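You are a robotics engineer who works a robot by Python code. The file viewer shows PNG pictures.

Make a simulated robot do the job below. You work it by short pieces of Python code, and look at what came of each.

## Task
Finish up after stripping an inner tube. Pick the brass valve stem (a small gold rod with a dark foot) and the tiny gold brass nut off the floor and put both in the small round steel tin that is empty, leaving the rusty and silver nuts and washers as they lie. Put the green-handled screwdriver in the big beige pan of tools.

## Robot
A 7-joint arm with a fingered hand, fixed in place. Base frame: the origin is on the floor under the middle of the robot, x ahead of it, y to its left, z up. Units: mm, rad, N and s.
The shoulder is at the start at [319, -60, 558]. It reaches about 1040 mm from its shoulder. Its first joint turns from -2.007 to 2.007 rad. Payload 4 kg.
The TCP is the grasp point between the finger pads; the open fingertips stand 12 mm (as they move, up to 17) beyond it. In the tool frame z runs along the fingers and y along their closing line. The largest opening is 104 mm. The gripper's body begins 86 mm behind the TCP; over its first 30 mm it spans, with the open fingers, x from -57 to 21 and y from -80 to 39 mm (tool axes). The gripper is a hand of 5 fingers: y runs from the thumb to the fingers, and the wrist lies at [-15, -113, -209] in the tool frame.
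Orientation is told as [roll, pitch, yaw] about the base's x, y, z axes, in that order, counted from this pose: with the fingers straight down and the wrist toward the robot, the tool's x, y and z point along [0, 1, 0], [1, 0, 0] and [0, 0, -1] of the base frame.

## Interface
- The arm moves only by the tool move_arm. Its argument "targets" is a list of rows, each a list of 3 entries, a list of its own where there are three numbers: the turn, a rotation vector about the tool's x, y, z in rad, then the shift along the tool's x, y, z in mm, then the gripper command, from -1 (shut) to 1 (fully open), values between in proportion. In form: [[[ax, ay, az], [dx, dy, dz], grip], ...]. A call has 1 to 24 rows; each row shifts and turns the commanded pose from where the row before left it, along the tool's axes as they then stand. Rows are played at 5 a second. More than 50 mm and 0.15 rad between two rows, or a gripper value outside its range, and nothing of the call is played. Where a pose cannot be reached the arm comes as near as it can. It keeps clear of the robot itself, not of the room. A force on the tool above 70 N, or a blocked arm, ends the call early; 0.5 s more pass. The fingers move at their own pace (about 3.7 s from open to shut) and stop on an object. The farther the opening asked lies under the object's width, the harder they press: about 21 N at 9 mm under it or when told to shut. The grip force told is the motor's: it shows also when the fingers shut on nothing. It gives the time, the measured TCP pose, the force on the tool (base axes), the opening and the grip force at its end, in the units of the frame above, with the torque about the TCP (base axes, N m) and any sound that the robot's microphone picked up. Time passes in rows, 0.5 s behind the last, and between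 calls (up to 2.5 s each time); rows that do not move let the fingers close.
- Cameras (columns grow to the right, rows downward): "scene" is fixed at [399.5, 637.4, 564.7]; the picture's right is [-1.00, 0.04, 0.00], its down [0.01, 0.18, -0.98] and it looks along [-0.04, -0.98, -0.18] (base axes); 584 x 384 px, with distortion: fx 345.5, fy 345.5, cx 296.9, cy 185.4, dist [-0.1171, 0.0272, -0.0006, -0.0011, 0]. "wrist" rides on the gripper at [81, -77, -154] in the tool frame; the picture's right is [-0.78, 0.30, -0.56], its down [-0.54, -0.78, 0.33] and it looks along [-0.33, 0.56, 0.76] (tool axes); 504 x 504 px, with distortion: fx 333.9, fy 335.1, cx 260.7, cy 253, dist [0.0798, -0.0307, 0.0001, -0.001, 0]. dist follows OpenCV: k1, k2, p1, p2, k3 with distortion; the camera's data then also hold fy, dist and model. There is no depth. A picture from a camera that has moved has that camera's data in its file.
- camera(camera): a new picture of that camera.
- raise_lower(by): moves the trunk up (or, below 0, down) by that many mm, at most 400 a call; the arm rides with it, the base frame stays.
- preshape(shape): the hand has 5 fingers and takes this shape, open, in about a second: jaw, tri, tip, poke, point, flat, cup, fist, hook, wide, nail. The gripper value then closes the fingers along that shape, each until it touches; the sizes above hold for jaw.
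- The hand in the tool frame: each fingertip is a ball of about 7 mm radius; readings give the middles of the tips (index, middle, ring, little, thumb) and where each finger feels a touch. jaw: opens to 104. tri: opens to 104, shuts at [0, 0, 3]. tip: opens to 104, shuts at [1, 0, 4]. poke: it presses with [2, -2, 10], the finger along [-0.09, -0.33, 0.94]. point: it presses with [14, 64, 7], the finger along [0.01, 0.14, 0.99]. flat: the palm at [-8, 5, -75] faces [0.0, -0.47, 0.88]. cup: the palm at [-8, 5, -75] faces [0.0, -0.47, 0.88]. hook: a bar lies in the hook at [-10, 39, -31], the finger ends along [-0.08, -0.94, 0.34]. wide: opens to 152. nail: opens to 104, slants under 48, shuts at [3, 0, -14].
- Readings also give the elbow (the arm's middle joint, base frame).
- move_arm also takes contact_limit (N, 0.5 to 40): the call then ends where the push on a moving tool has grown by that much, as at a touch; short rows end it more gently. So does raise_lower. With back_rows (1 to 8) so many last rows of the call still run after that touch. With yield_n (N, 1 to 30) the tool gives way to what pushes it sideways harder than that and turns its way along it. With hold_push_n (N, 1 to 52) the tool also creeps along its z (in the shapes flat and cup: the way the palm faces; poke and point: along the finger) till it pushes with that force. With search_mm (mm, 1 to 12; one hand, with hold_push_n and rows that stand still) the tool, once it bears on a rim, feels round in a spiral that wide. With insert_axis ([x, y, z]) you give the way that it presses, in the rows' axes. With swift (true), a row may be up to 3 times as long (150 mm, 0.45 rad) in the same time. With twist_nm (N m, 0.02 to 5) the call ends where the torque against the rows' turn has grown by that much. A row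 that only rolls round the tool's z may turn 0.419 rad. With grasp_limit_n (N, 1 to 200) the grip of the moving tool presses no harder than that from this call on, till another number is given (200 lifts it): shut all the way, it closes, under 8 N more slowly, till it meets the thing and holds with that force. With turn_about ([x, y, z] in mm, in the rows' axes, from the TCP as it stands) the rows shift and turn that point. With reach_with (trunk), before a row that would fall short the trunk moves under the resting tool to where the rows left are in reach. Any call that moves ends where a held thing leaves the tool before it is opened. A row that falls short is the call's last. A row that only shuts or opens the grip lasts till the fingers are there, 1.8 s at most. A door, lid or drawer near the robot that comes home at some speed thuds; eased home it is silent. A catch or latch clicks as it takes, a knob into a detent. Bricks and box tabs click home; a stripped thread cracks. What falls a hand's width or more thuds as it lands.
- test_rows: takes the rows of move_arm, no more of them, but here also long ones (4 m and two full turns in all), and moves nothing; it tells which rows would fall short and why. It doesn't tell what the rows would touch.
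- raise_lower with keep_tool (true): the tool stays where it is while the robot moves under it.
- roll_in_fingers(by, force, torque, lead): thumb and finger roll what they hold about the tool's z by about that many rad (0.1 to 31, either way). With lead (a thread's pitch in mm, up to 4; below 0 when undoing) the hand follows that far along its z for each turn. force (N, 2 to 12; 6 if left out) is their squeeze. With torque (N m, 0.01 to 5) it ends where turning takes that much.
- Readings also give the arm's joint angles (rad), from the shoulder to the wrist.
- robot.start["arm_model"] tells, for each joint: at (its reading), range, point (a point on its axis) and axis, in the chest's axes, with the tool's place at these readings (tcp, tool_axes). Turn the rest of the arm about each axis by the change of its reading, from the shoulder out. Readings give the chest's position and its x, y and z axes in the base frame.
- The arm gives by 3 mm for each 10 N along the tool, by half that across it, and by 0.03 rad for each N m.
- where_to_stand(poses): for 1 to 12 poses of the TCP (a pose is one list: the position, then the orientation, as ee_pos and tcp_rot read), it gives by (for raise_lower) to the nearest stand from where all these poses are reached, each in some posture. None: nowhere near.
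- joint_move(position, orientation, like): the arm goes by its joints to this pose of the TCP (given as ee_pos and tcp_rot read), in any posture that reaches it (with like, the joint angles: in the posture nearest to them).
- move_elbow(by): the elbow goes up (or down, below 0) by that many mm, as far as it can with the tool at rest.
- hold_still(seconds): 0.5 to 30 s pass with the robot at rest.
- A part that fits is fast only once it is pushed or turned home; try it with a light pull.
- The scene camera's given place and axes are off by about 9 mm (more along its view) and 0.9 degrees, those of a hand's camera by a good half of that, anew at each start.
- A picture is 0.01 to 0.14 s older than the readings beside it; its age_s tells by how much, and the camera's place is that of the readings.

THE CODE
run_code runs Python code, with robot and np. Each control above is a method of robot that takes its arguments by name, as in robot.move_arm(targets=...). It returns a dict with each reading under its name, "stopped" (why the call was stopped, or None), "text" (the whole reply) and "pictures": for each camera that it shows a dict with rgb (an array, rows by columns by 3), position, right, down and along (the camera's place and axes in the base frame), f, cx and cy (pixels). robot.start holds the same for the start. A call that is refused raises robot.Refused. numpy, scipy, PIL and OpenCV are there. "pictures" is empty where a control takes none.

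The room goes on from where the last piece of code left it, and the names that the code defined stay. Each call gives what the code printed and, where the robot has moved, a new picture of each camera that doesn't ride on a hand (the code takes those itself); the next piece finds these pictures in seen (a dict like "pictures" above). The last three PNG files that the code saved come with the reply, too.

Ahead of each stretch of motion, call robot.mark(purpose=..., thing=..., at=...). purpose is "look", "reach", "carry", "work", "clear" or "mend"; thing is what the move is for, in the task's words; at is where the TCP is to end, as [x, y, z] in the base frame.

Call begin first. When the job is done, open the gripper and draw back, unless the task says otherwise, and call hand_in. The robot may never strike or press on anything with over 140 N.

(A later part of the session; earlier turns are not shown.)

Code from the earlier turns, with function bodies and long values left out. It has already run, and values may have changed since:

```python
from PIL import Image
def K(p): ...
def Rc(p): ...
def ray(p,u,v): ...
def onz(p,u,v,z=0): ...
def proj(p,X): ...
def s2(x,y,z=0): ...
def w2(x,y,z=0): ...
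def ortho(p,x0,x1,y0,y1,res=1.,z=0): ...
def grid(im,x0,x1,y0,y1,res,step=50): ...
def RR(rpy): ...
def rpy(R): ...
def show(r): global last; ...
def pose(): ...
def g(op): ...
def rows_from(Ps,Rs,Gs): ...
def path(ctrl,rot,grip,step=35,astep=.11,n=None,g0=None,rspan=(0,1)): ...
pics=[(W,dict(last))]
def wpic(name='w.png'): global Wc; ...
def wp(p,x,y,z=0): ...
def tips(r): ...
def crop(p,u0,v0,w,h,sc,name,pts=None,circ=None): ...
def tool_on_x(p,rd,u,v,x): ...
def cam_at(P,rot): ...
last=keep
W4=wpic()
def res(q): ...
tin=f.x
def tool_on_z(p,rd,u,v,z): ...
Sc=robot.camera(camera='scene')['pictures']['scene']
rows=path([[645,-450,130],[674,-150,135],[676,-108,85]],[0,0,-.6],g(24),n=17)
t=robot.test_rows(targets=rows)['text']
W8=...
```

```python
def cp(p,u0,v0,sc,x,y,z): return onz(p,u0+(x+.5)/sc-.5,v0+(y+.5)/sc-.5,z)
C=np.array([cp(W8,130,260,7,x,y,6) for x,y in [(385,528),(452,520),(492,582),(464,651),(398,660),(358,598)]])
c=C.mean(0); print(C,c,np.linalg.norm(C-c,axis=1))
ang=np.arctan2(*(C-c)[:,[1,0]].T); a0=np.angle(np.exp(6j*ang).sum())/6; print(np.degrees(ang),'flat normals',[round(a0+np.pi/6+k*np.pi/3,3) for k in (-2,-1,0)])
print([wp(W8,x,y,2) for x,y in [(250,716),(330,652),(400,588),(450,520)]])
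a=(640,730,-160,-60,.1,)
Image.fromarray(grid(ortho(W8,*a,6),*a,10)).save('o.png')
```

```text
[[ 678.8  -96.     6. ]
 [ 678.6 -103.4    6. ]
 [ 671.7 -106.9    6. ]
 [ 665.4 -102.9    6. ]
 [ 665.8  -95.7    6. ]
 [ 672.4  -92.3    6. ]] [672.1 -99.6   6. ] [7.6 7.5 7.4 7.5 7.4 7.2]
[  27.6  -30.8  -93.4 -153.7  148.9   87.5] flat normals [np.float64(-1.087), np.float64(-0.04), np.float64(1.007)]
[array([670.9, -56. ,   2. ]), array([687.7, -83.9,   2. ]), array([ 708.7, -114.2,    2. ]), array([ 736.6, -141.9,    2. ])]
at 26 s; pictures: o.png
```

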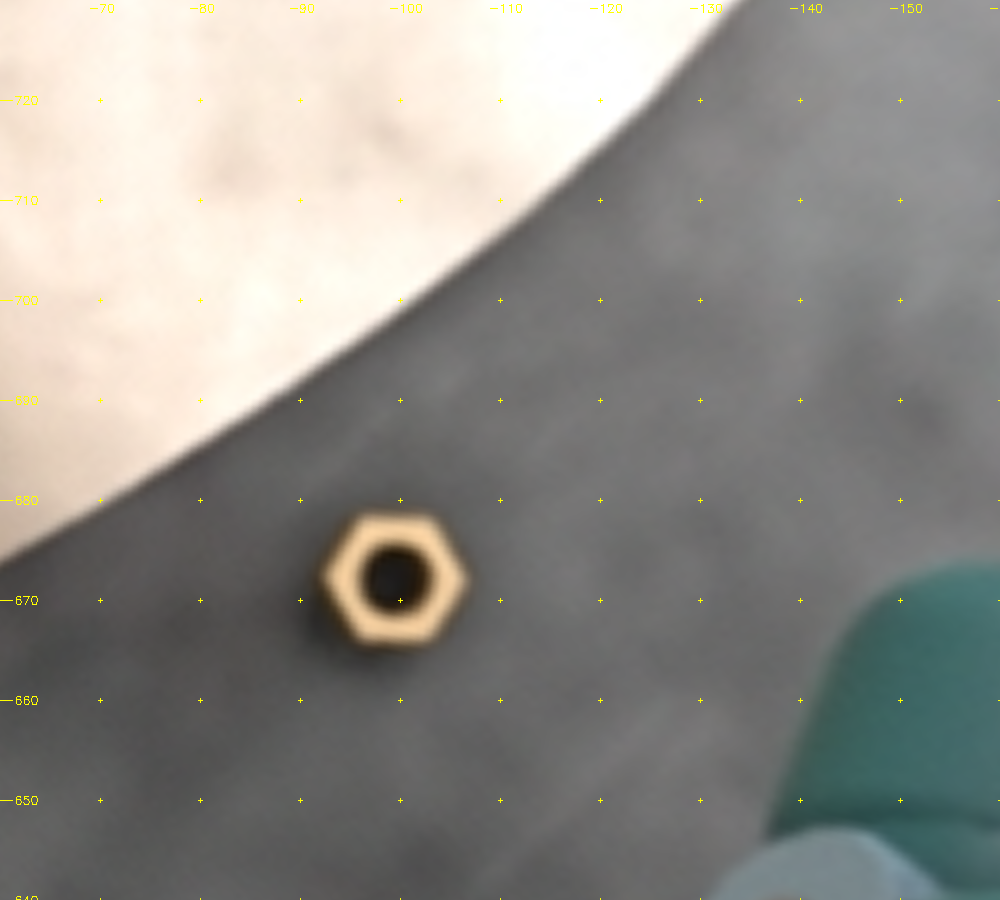

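```python
rd4=[b for a,b in pics if a is W4][0]
print(tool_on_z(W4,rd4,546,596,-13.3),tool_on_z(W4,rd4,534,655,-14.6),tool_on_z(W4,rd4,540,626,-13))
print(tool_on_z(W8,last,563,560,-13),tool_on_z(W8,last,523,690,-15.7))
nut=np.array([672.1,-99.6,0]); rotn=[0,-.015,-1.087]
tgt=nut-RR(rotn)@np.array([3.3,-1.5,-10]); tgt[2]=16; print(tgt)
rows=path([[tgt[0],tgt[1],50],tgt],rotn,g(24),n=7)
t=robot.test_rows(targets=rows)['text']; print(t)
if t.startswith('every'):
    robot.mark(purpose='reach',thing='tiny gold brass nut',at=[float(tgt[0]),float(tgt[1]),-7])
    show(robot.move_arm(targets=rows)); W9=wpic()
    crop(W9,190,250,140,140,7,'c.png',[np.array([672.1,-99.6,6])])
    Image.fromarray(grid(ortho(W9,*a,6),*a,10)).save('o.png')
```

```text
[  3.4   3.7 -13.3] [  2.2 -13.1 -14.6] [  2.2  -4.6 -13. ]
[ -0.2  17.9 -13. ] [  1.  -21.9 -15.7]
[ 669.9 -102.6   16. ]
every row is in reach
fingertips at the last pose, as now bent (base frame): [[680.0, -120.0, 29.0], [661.0, -104.0, 63.0], [644.0, -109.0, 71.0], [634.0, -113.0, 78.0], [662.0, -85.0, 30.0]]
{'stopped': None, 'time_s': 28.2, 'ee_pos': [670.0, -103.7, 16.0], 'tcp_rot': [0.002, -0.019, -1.089], 'contact_force': [-0.4, 0.1, 0.2], 'opening': 23.6, 'grasp_force': 0.1, 'fingertips': [[1.9, 19.0, -13.0], [-7.7, -3.7, -47.5], [-24.7, -6.6, -55.0], [-35.6, -7.8, -61.8], [1.2, -19.9, -15.7]], 'joint angles': [0.422, 1.581, 0.459, 2.185, 0.766, -1.421, 0.079]}
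moment: [0.03, 0.02, 0.0] | elbow: [709.5, -216.5, 515.7] | joints allow a turn about the tool's z of: [4.189, -6.283]
at 28 s; pictures: scene, w.png, c.png, o.png
```

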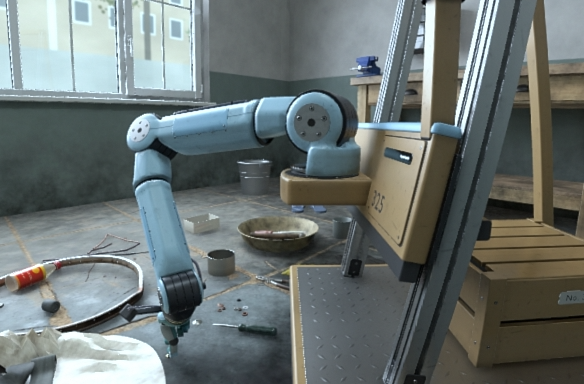

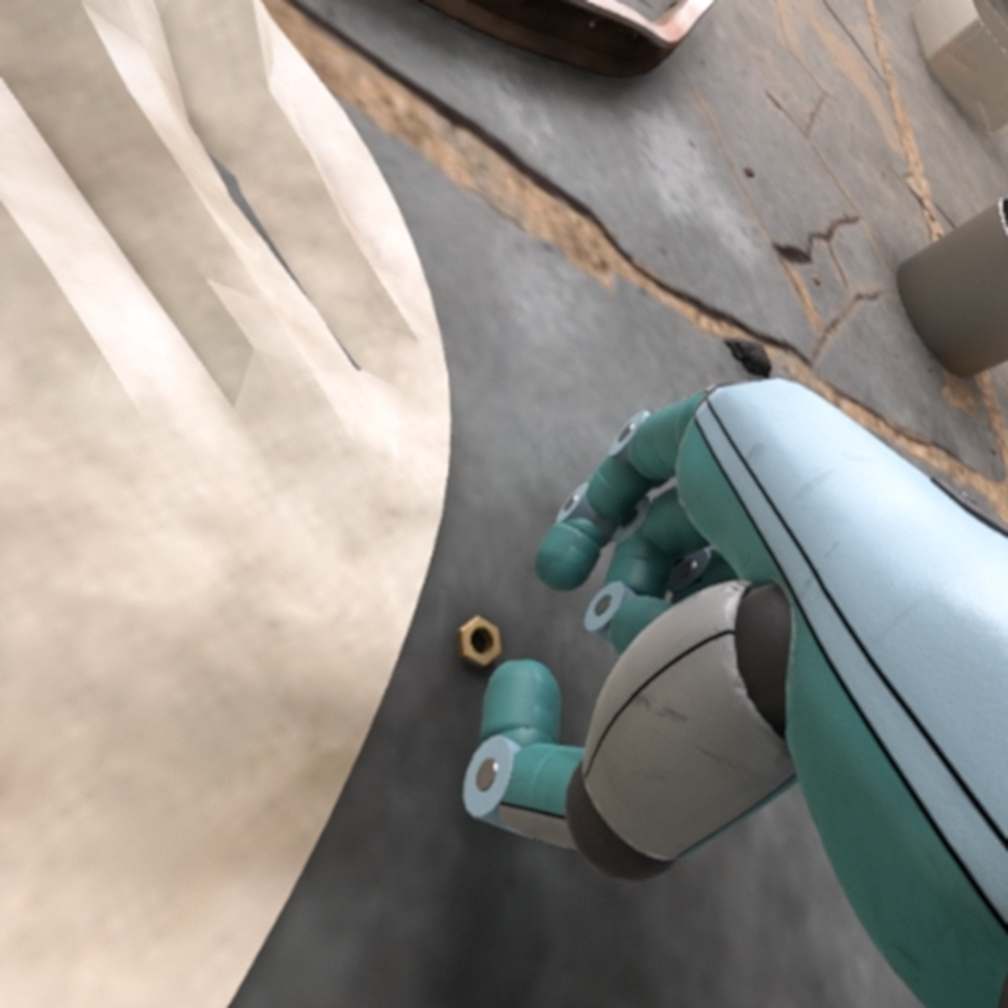

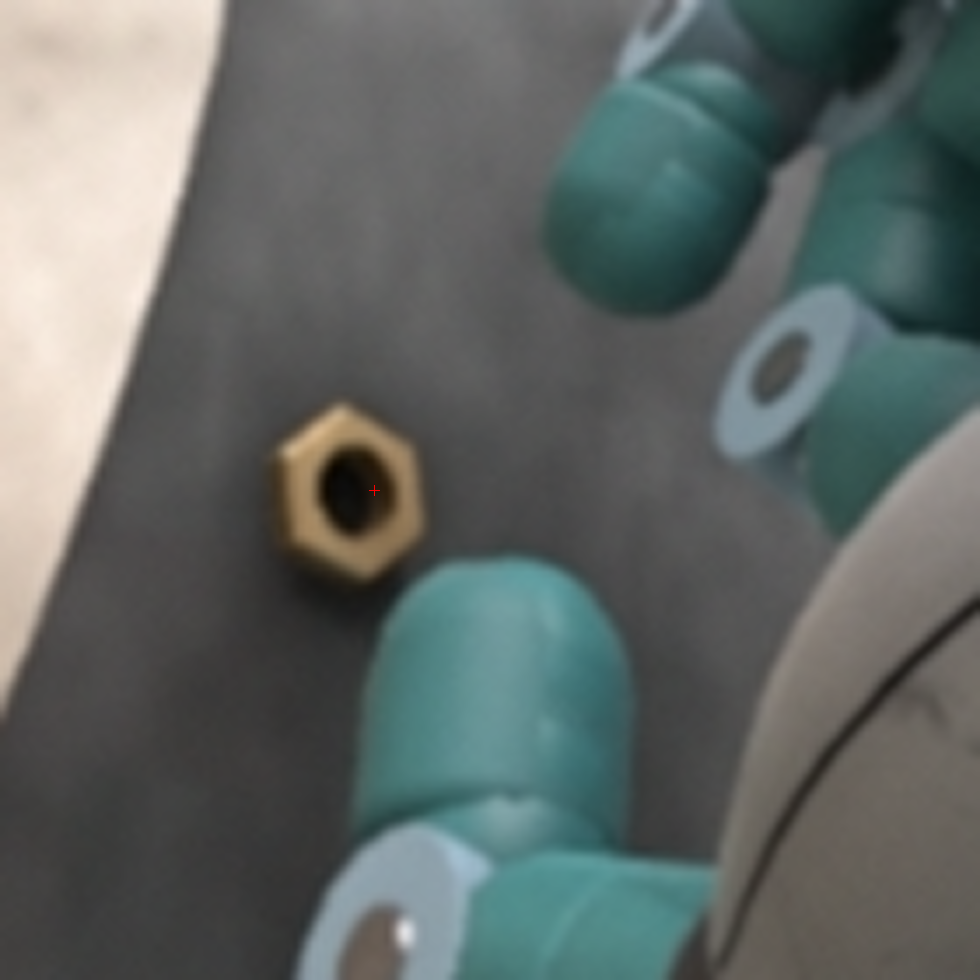

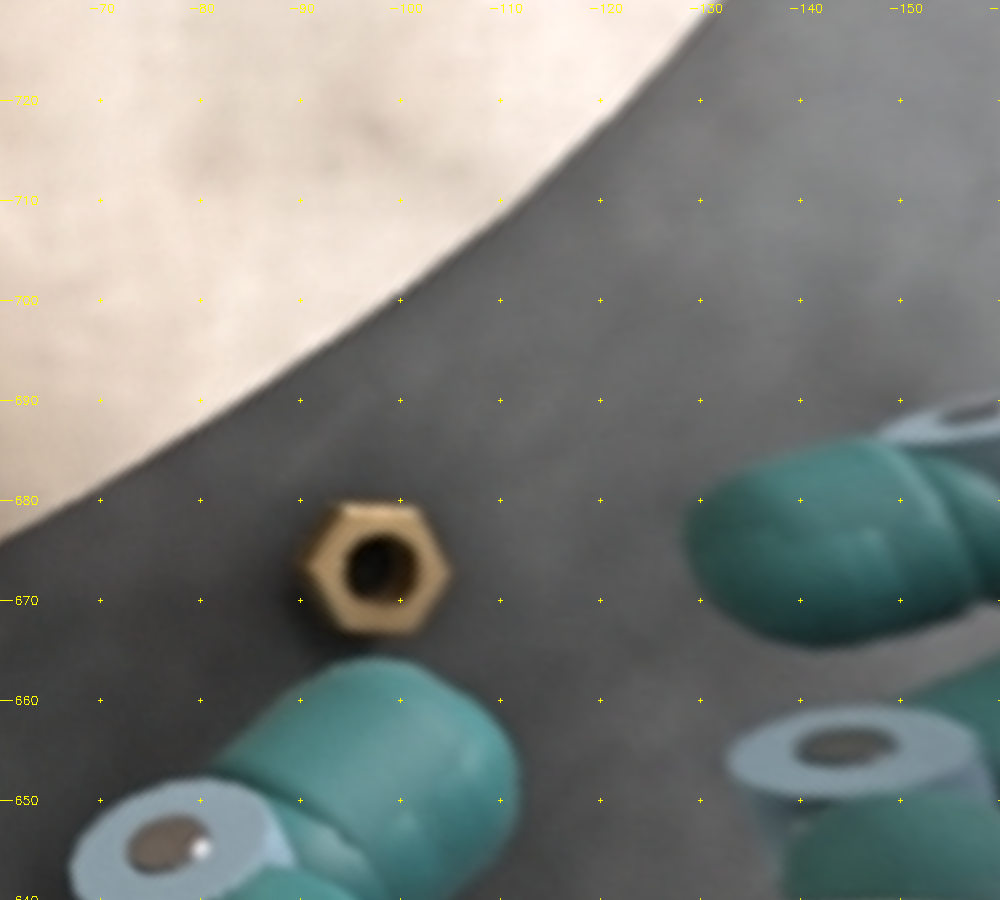

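```python
p,R=pose()
tgt=np.array([673.1,-98.1,6])-R@np.array([2.0,-2.5,-13]); print(tgt)
zs=[12,8,4,1,-1.5,-3.5,-5,-6.5,-8,-9.5,-11,-12.5]
Ps=[np.array([*(p[:2]+(tgt[:2]-p[:2])*min(1,(i+1)/3)),z]) for i,z in enumerate(zs)]
r=show(robot.move_arm(targets=rows_from(Ps,[R]*len(Ps),[g(24)]*len(Ps)),contact_limit=3))
W10=wpic(); p,R=pose()
crop(W10,200,250,140,140,7,'c.png',[p+R@np.array([2,y,-13]) for y in (-20,-2.5,15)])
```

```text
[ 672.6 -101.4   -7. ]
{'stopped': "stopped in row 11: the force on the tool changed by as much as was asked; the commanded pose now lies on the row's line, as far along as the tool got", 'time_s': 31.0, 'ee_pos': [672.2, -101.0, -6.6], 'tcp_rot': [0.002, -0.019, -1.089], 'contact_force': [0.3, 0.0, 1.5], 'opening': 24.2, 'grasp_force': 0.1, 'fingertips': [[2.7, 18.3, -13.8], [-7.7, -3.7, -47.5], [-24.7, -6.6, -55.0], [-35.6, -7.8, -61.8], [1.2, -19.9, -15.7]], 'joint angles': [0.415, 1.63, 0.449, 2.128, 0.75, -1.414, 0.072]}
moment: [-0.04, 0.0, -0.01] | touch: [[6.2, 15.3, -6.4], -, -, -, -] | elbow: [710.6, -214.3, 497.9] | joints allow a turn about the tool's z of: [4.189, -6.283] | stopped in row 11: the force on the tool changed by as much as was asked; the commanded pose now lies on the row's line, as far along as the tool got
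at 31 s; pictures: scene, w.png, c.png
```

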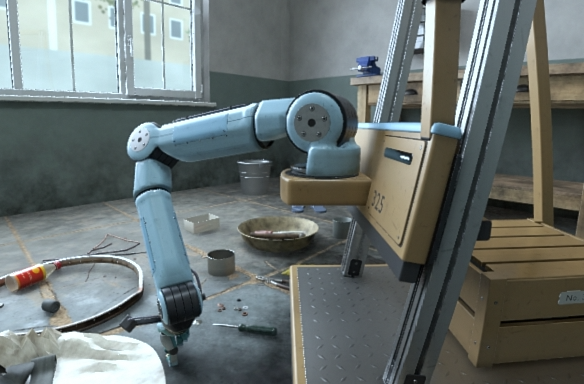

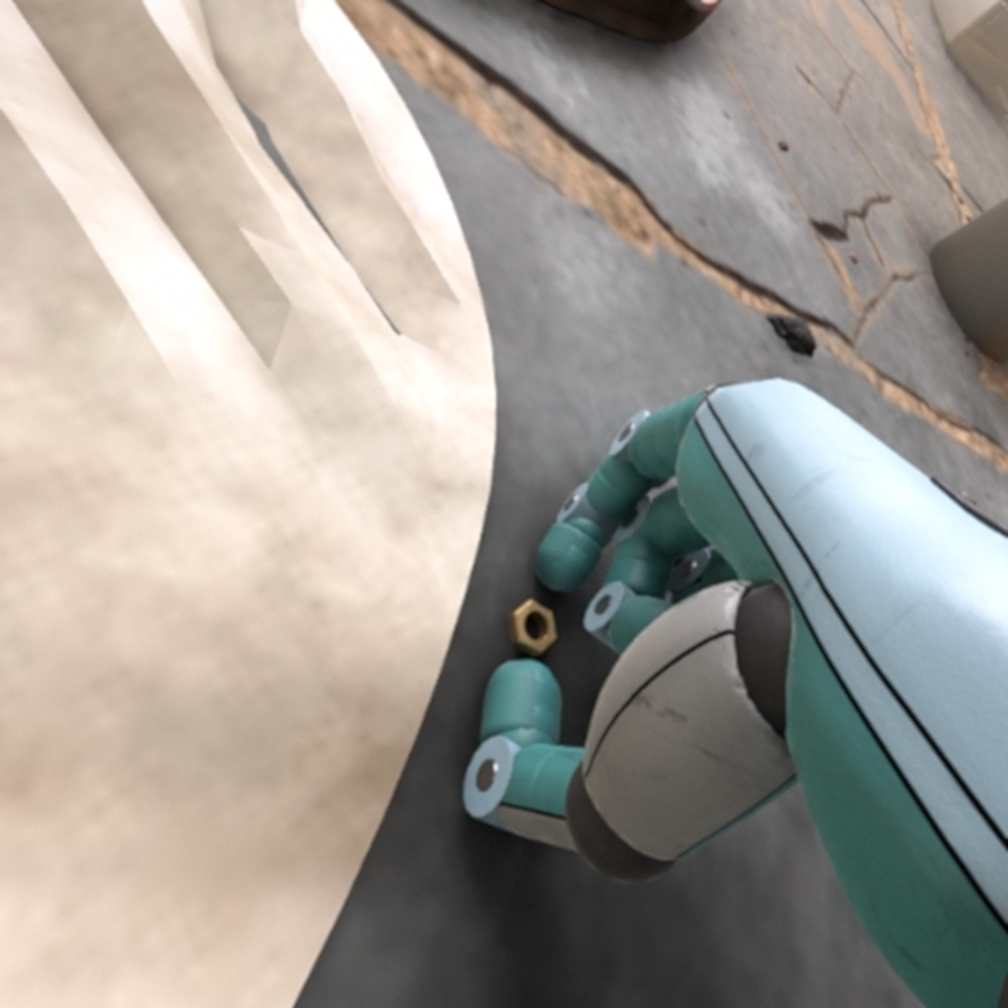

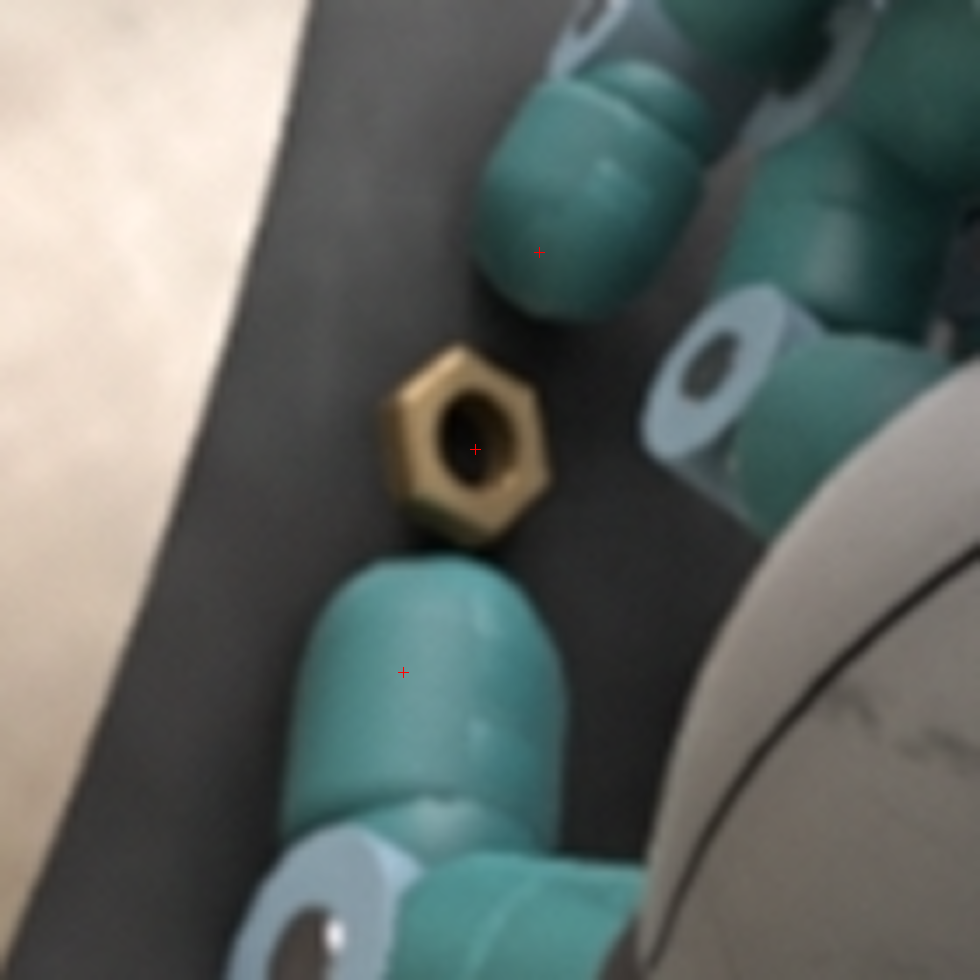

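```python
r=show(robot.move_arm(targets=[[[0,0,0],[0,0,0],-1]]*3,grasp_limit_n=5,hold_push_n=3))
W11=wpic(); crop(W11,200,250,140,140,7,'c.png')
```

```text
{'stopped': None, 'time_s': 33.1, 'ee_pos': [672.5, -100.5, -6.5], 'tcp_rot': [0.002, -0.021, -1.089], 'contact_force': [-0.2, -0.1, 4.8], 'opening': 7.9, 'grasp_force': 4.9, 'fingertips': [[3.1, 10.1, -13.7], [-7.9, -3.8, -56.3], [-24.5, -7.3, -62.1], [-36.1, -8.0, -67.8], [2.9, -13.0, -15.5]], 'joint angles': [0.414, 1.63, 0.449, 2.128, 0.75, -1.414, 0.072]}
mean force: [-0.31, -0.53, 3.95] | moment: [0.0, 0.0, 0.04] | touch: [[2.4, 5.7, -8.4], -, -, -, [0.5, -8.0, -10.1]] | elbow: [710.6, -214.3, 497.9] | joints allow a turn about the tool's z of: [4.189, -6.283]
at 33 s; pictures: scene, w.png, c.png
```

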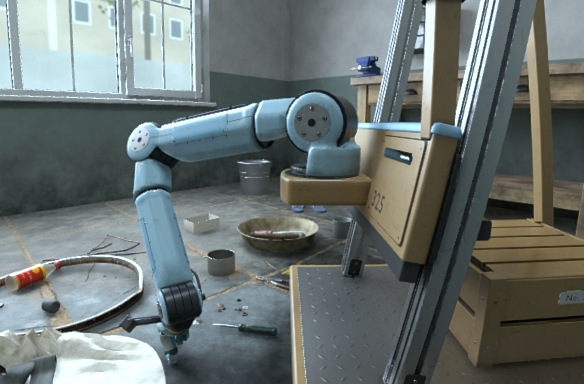

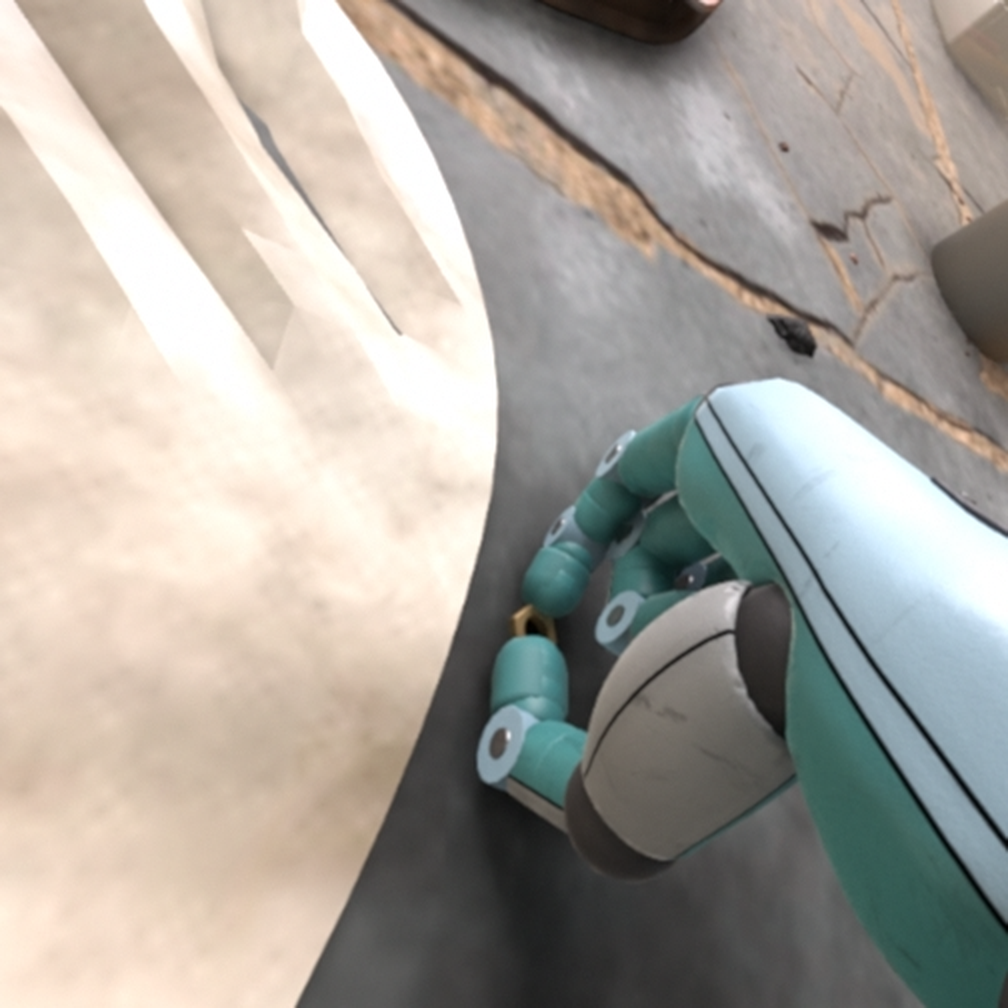

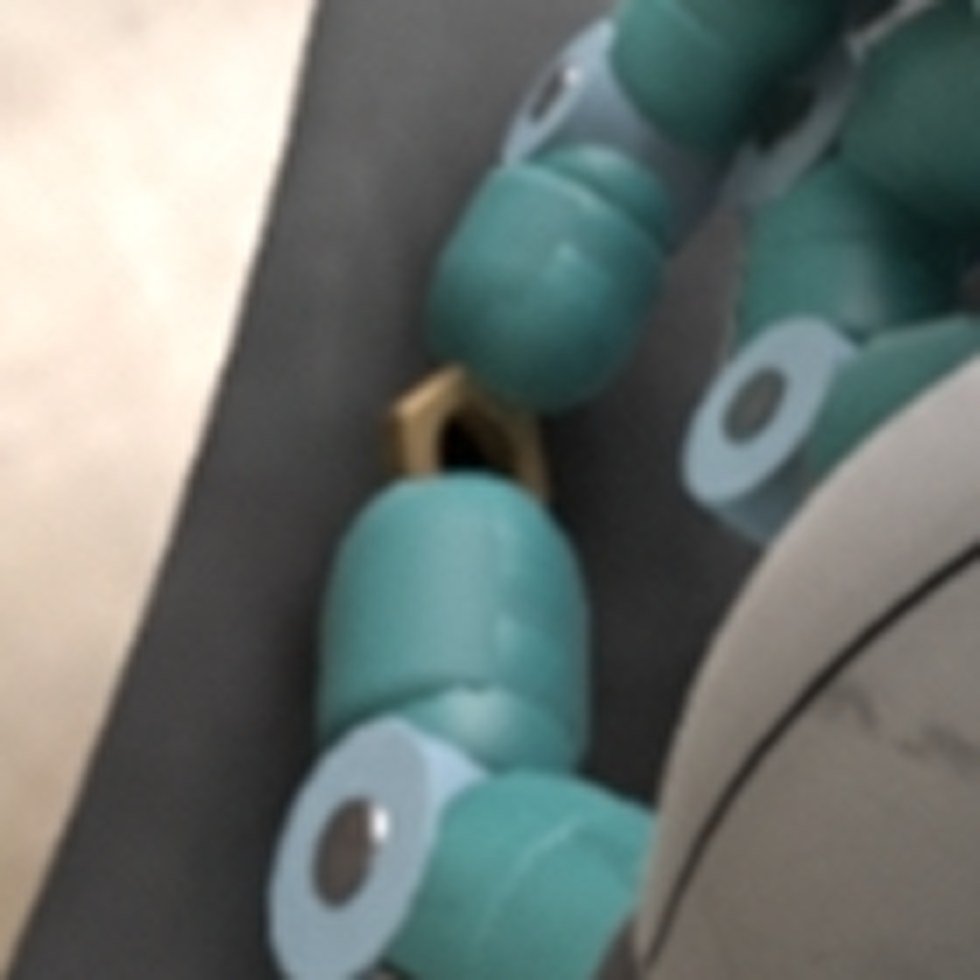

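```python
robot.mark(purpose='carry',thing='tiny gold brass nut',at=[636,-607,35])
p,R=pose(); Ps=[p+[0,0,8*i] for i in (1,2,3)]
show(robot.move_arm(targets=rows_from(Ps,[R]*3,[-1]*3)))
W12=wpic(); crop(W12,200,250,140,140,7,'c.png')
```

```text
{'stopped': None, 'time_s': 34.2, 'ee_pos': [673.6, -102.3, 17.3], 'tcp_rot': [0.002, -0.019, -1.089], 'contact_force': [0.1, -0.2, -0.4], 'opening': 7.5, 'grasp_force': 4.8, 'fingertips': [[3.1, 10.1, -13.7], [-7.3, -2.7, -57.1], [-24.7, -5.7, -64.4], [-36.6, -7.1, -68.6], [2.8, -13.7, -14.7]], 'joint angles': [0.419, 1.58, 0.464, 2.182, 0.775, -1.421, 0.075]}
moment: [0.01, 0.0, -0.05] | touch: [[-0.4, 4.7, -7.9], -, -, -, [0.3, -8.0, -8.2]] | elbow: [712.2, -216.5, 520.4] | joints allow a turn about the tool's z of: [4.189, -6.283]
at 34 s; pictures: scene, w.png, c.png
```

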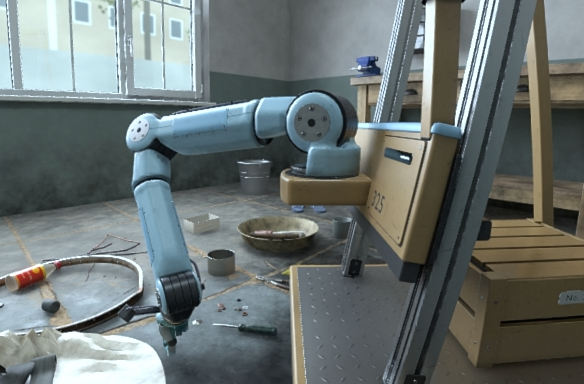

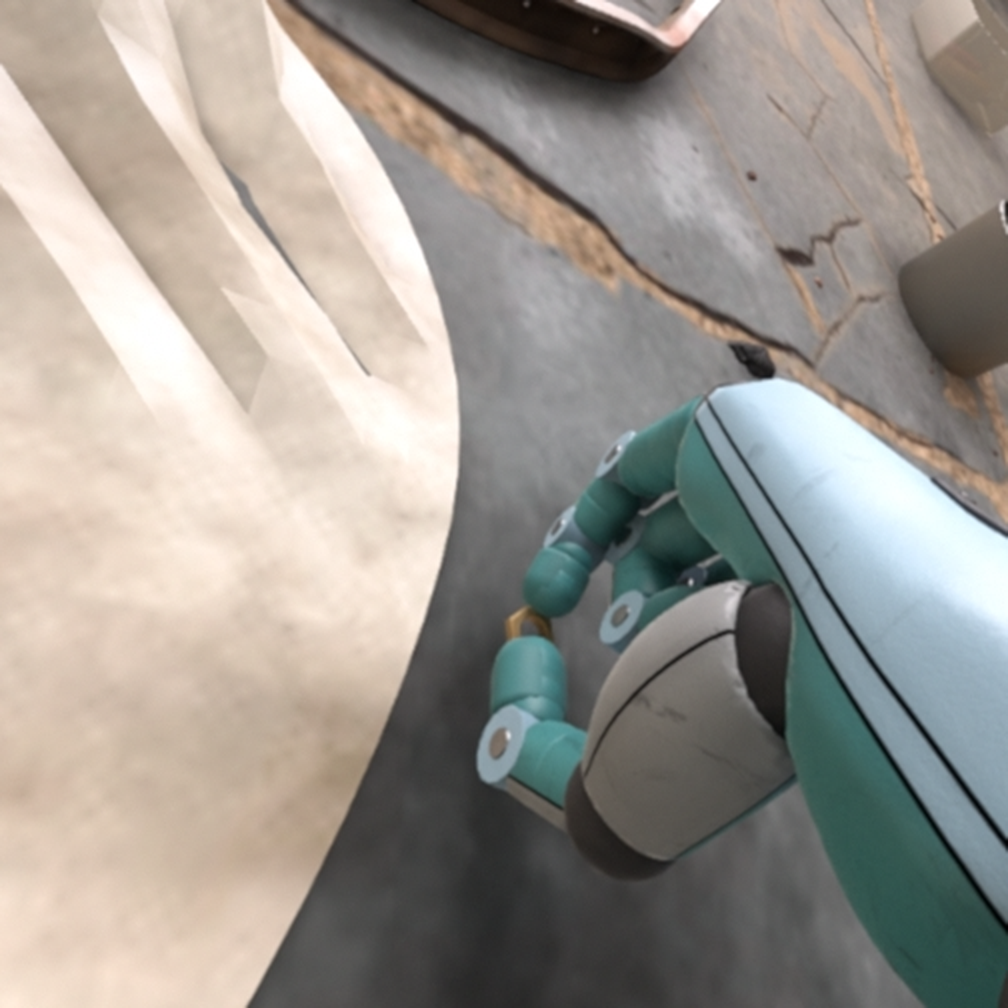

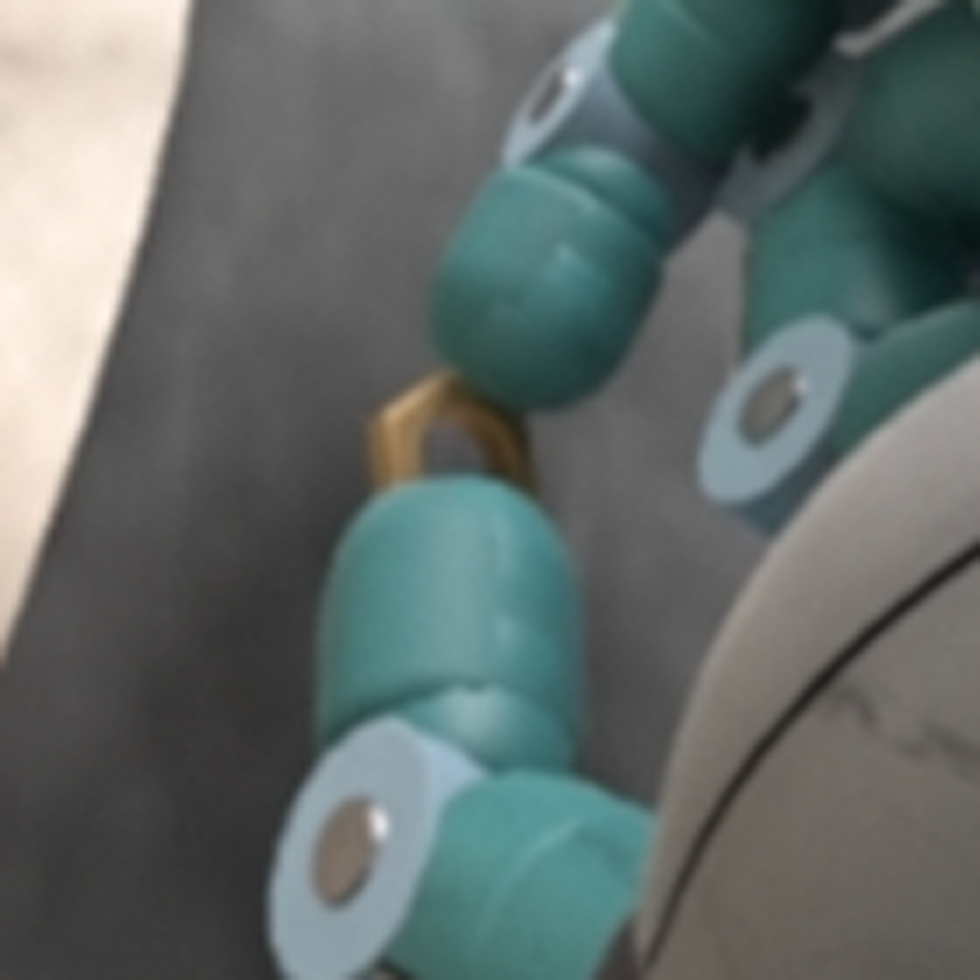

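```python
rott=[0,0,-1.0]
tt=np.array([tin[0],tin[1],0])-RR(rott)@np.array([-1,-4.5,0]); print(tt)
rows=path([[673,-110,70],[660,-330,70],[645,-500,105],[tt[0],tt[1],92]],rott,-1,n=22)
t=robot.test_rows(targets=rows)['text']; print(t)
if t.startswith('every'):
    show(robot.move_arm(targets=rows)); W13=wpic()
    th=np.linspace(0,6.28,24)
    crop(W13,140,210,220,220,5,'c.png',[np.array([tin[0]+tin[3]*np.cos(x),tin[1]+tin[3]*np.sin(x),tin[2]]) for x in th])
```

```text
[ 636.7 -610.5    0. ]
every row is in reach
fingertips at the last pose, as now bent (base frame): [[643.0, -617.0, 105.0], [626.0, -612.0, 148.0], [611.0, -619.0, 155.0], [600.0, -624.0, 160.0], [630.0, -597.0, 106.0]]
{'stopped': None, 'time_s': 39.3, 'ee_pos': [635.3, -611.2, 90.1], 'tcp_rot': [0.0, 0.0, -1.007], 'contact_force': [-0.3, -0.1, 0.8], 'opening': 7.4, 'grasp_force': 4.3, 'fingertips': [[3.1, 10.1, -13.7], [-7.3, -2.7, -57.1], [-24.7, -5.7, -64.4], [-36.6, -7.1, -68.6], [2.8, -13.7, -14.7]], 'joint angles': [1.157, 1.229, 0.087, 1.728, -0.012, -0.457, -0.134]}
moment: [-0.02, 0.0, 0.01] | touch: [[0.1, 4.1, -7.8], -, -, -, [0.1, -8.2, -8.1]] | elbow: [489.4, -434.3, 664.7] | joints allow a turn about the tool's z of: [0.698, -0.873]
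at 39 s; pictures: scene, w.png, c.png
```

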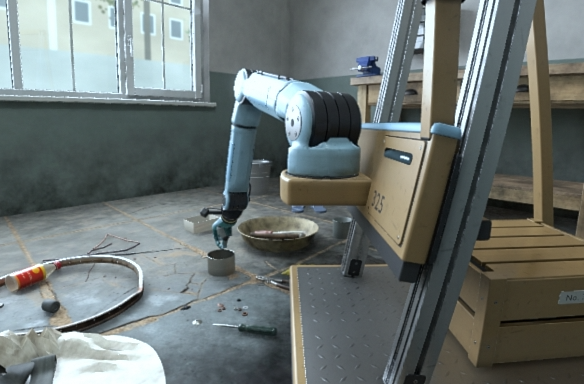

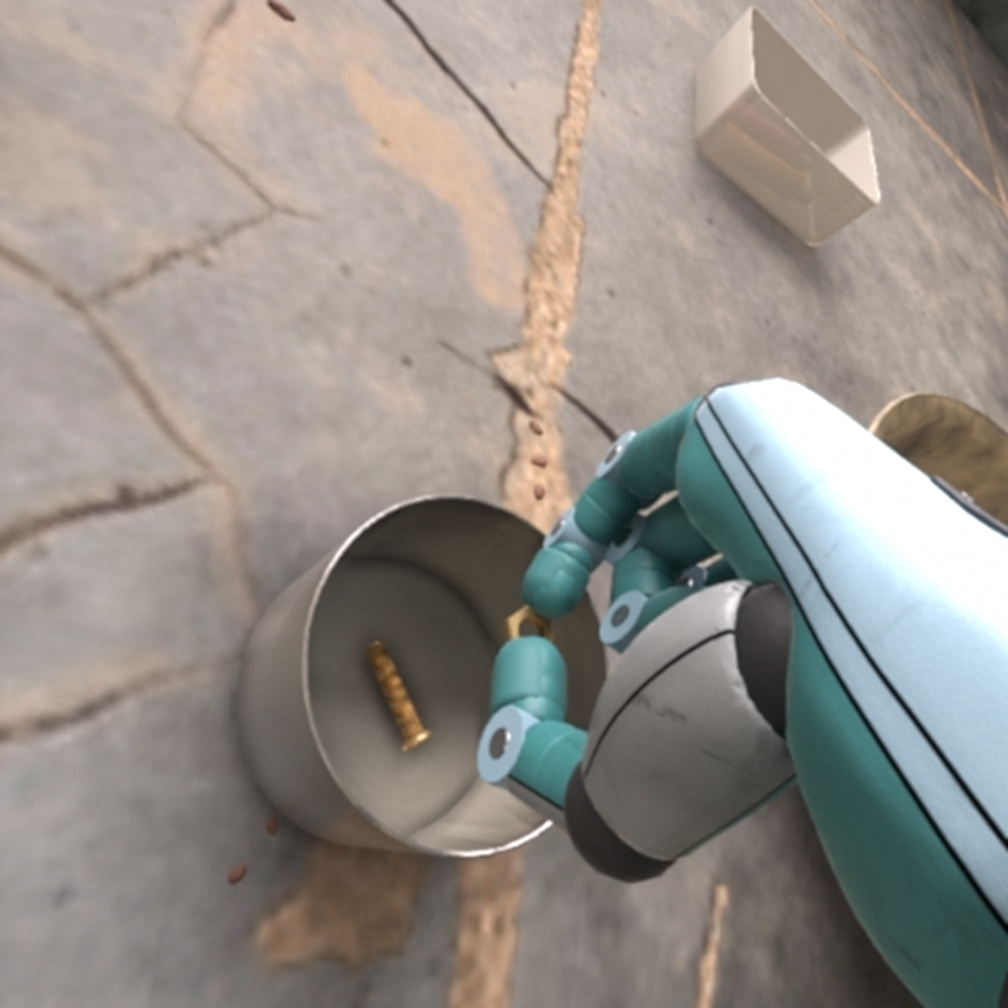

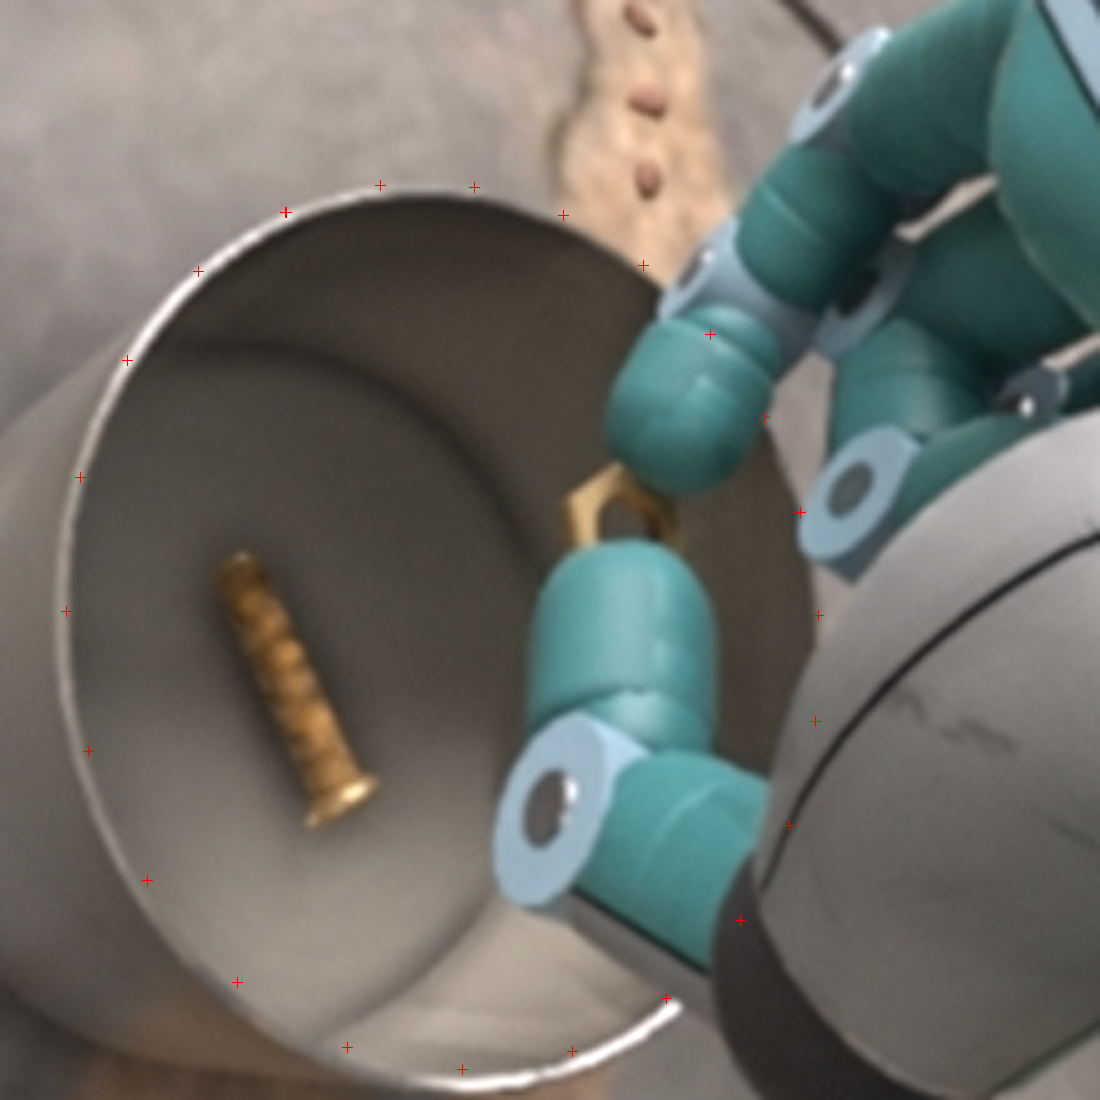

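```python
robot.mark(purpose='carry',thing='tiny gold brass nut',at=[636.5,-609.5,37])
r=show(robot.move_arm(targets=path([[636.5,-609.5,70],[636.5,-609.5,37]],rott,-1,n=8),contact_limit=3))
if not r['stopped']:
    robot.mark(purpose='clear',thing='tiny gold brass nut',at=[635,-606,105])
    p,R=pose()
    rows=[[[0,0,0],[0,0,0],g(15)]]*2+path([[p[0],p[1],80],[635,-606,105]],rott,g(15),n=5)
    show(robot.move_arm(targets=rows))
W14=wpic(); crop(W14,140,230,180,200,5,'c.png')
```

```text
{'stopped': None, 'time_s': 42.1, 'ee_pos': [636.1, -609.4, 38.8], 'tcp_rot': [-0.001, -0.003, -0.998], 'contact_force': [-0.4, 1.1, 1.8], 'opening': 7.4, 'grasp_force': 5.2, 'fingertips': [[3.1, 10.1, -13.7], [-7.3, -2.7, -57.1], [-25.9, -5.0, -64.0], [-36.7, -6.6, -68.6], [2.4, -13.3, -14.8]], 'joint angles': [1.152, 1.347, 0.084, 1.639, -0.03, -0.485, -0.131]}
moment: [-0.07, 0.0, 0.01] | touch: [[-1.1, 4.0, -8.5], -, -, -, [-0.5, -7.8, -8.0]] | elbow: [493.1, -445.0, 610.5] | joints allow a turn about the tool's z of: [0.698, -0.698]
{'stopped': None, 'time_s': 44.9, 'ee_pos': [634.8, -605.6, 102.5], 'tcp_rot': [-0.003, -0.001, -1.0], 'contact_force': [-0.6, 0.4, 0.2], 'opening': 16.0, 'grasp_force': 0.0, 'fingertips': [[3.1, 15.1, -13.7], [-9.1, -4.5, -47.3], [-24.5, -7.1, -55.6], [-37.3, -8.1, -62.0], [2.1, -14.8, -15.3]], 'joint angles': [1.15, 1.196, 0.082, 1.765, -0.023, -0.459, -0.122]}
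moment: [0.02, -0.01, 0.02] | elbow: [489.1, -430.0, 677.4] | joints allow a turn about the tool's z of: [0.698, -0.873]
at 45 s; pictures: scene, w.png, c.png
```

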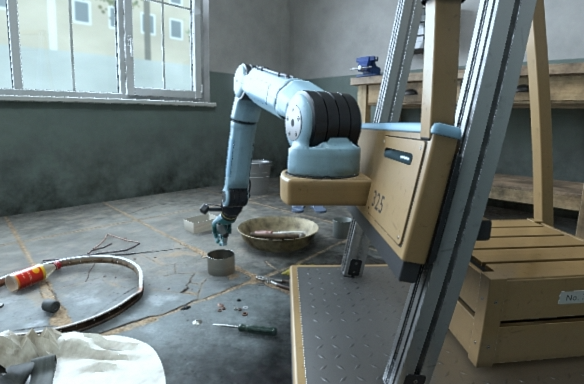

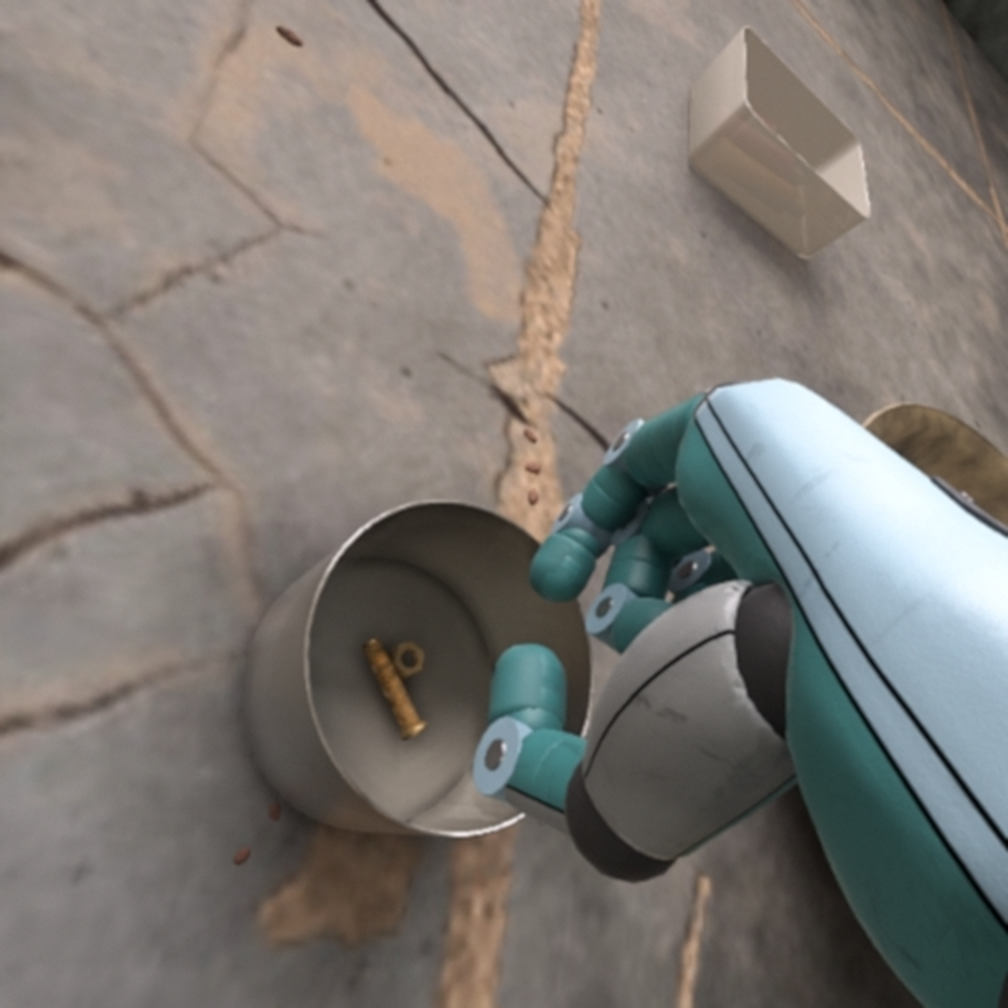

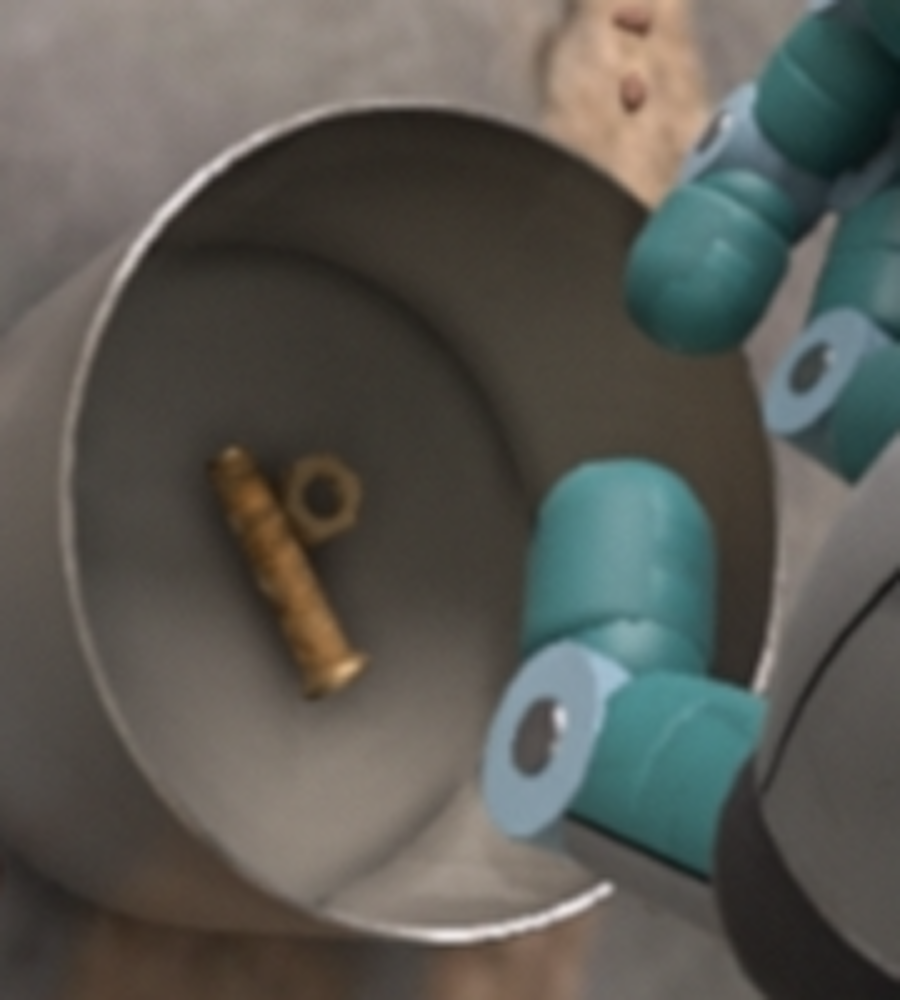

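```python
rots=[0,0,-1.79]
ctrl=[[600,-500,140],[490,-260,150],[482,-204,95]]
rows=path(ctrl,rots,g(50),n=16)
t=robot.test_rows(targets=rows+[[[0,0,0],[0,0,85],0]])['text']; print(t)
# base platform edge: its two sides are symmetric about y=0 only roughly, so list x for several heights
for h in (60,100,140,180): print(h,s2(960,400,h),s2(972,1100,h))
if t.startswith('every'):
    robot.mark(purpose='reach',thing='green-handled screwdriver',at=[482,-204,14])
    show(robot.preshape(shape='tri'))
    show(robot.move_arm(targets=path(ctrl,rots,g(50),n=16))); W15=wpic()
    a=(380,640,-340,-120,.25)
    Image.fromarray(grid(ortho(W15,*a,12),*a,20)).save('o.png')
```

```text
would fall short: row 12, 13, 14, 15, 16 (row 12: joint 4 at its end (1 is at the shoulder); short by 10.0 mm and 0.017 rad; another posture of the arm reaches the last pose; with reach_with the robot looks for a place from which the rows are in reach)
fingertips at the last pose, as now bent (base frame): [[481.0, -219.0, 27.0], [473.0, -198.0, 61.0], [458.0, -192.0, 69.0], [447.0, -188.0, 75.0], [487.0, -189.0, 28.0]]
60 [ 380.3 -523.2   60. ] [387.1  56.8  60. ]
100 [ 381.8 -431.2  100. ] [388.1 102.8 100. ]
140 [ 383.3 -339.2  140. ] [389.1 148.8 140. ]
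180 [ 384.8 -247.2  180. ] [390.1 194.8 180. ]
at 45 s; pictures: scene
```

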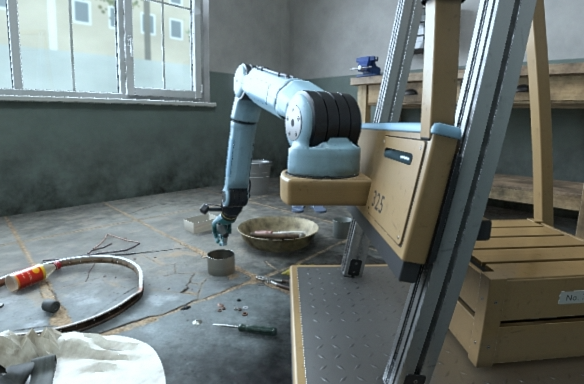

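```python
for ctrl,rr in (([[600,-480,115],[510,-270,80],[490,-206,55]],rots),([[600,-480,115],[510,-270,70],[485,-205,45]],rots),([[600,-480,115],[540,-300,80],[510,-235,60]],rots),([[600,-480,115],[510,-270,80],[490,-206,55]],[0,-.15,-1.79]),([[600,-480,115],[510,-270,80],[490,-206,55]],[0,.15,-1.79]),([[600,-480,115],[510,-270,60],[482,-204,30]],rots),([[600,-480,115],[510,-270,40],[482,-204,14]],rots)):
    rows=path(ctrl,rr,g(50),n=16)
    print(ctrl[-1],rr,robot.test_rows(targets=rows)['text'].split('\n')[0])
print(last['chest position'],last['trunk travel left (down, up)'])
```

```text
[490, -206, 55] [0, 0, -1.79] every row is in reach
[485, -205, 45] [0, 0, -1.79] every row is in reach
[510, -235, 60] [0, 0, -1.79] every row is in reach
[490, -206, 55] [0, -0.15, -1.79] every row is in reach
[490, -206, 55] [0, 0.15, -1.79] every row is in reach
[482, -204, 30] [0, 0, -1.79] every row is in reach
[482, -204, 14] [0, 0, -1.79] every row is in reach
[318.9, -0.7, 557.6] [-94.0, 816.0]
at 45 s; pictures: scene
```

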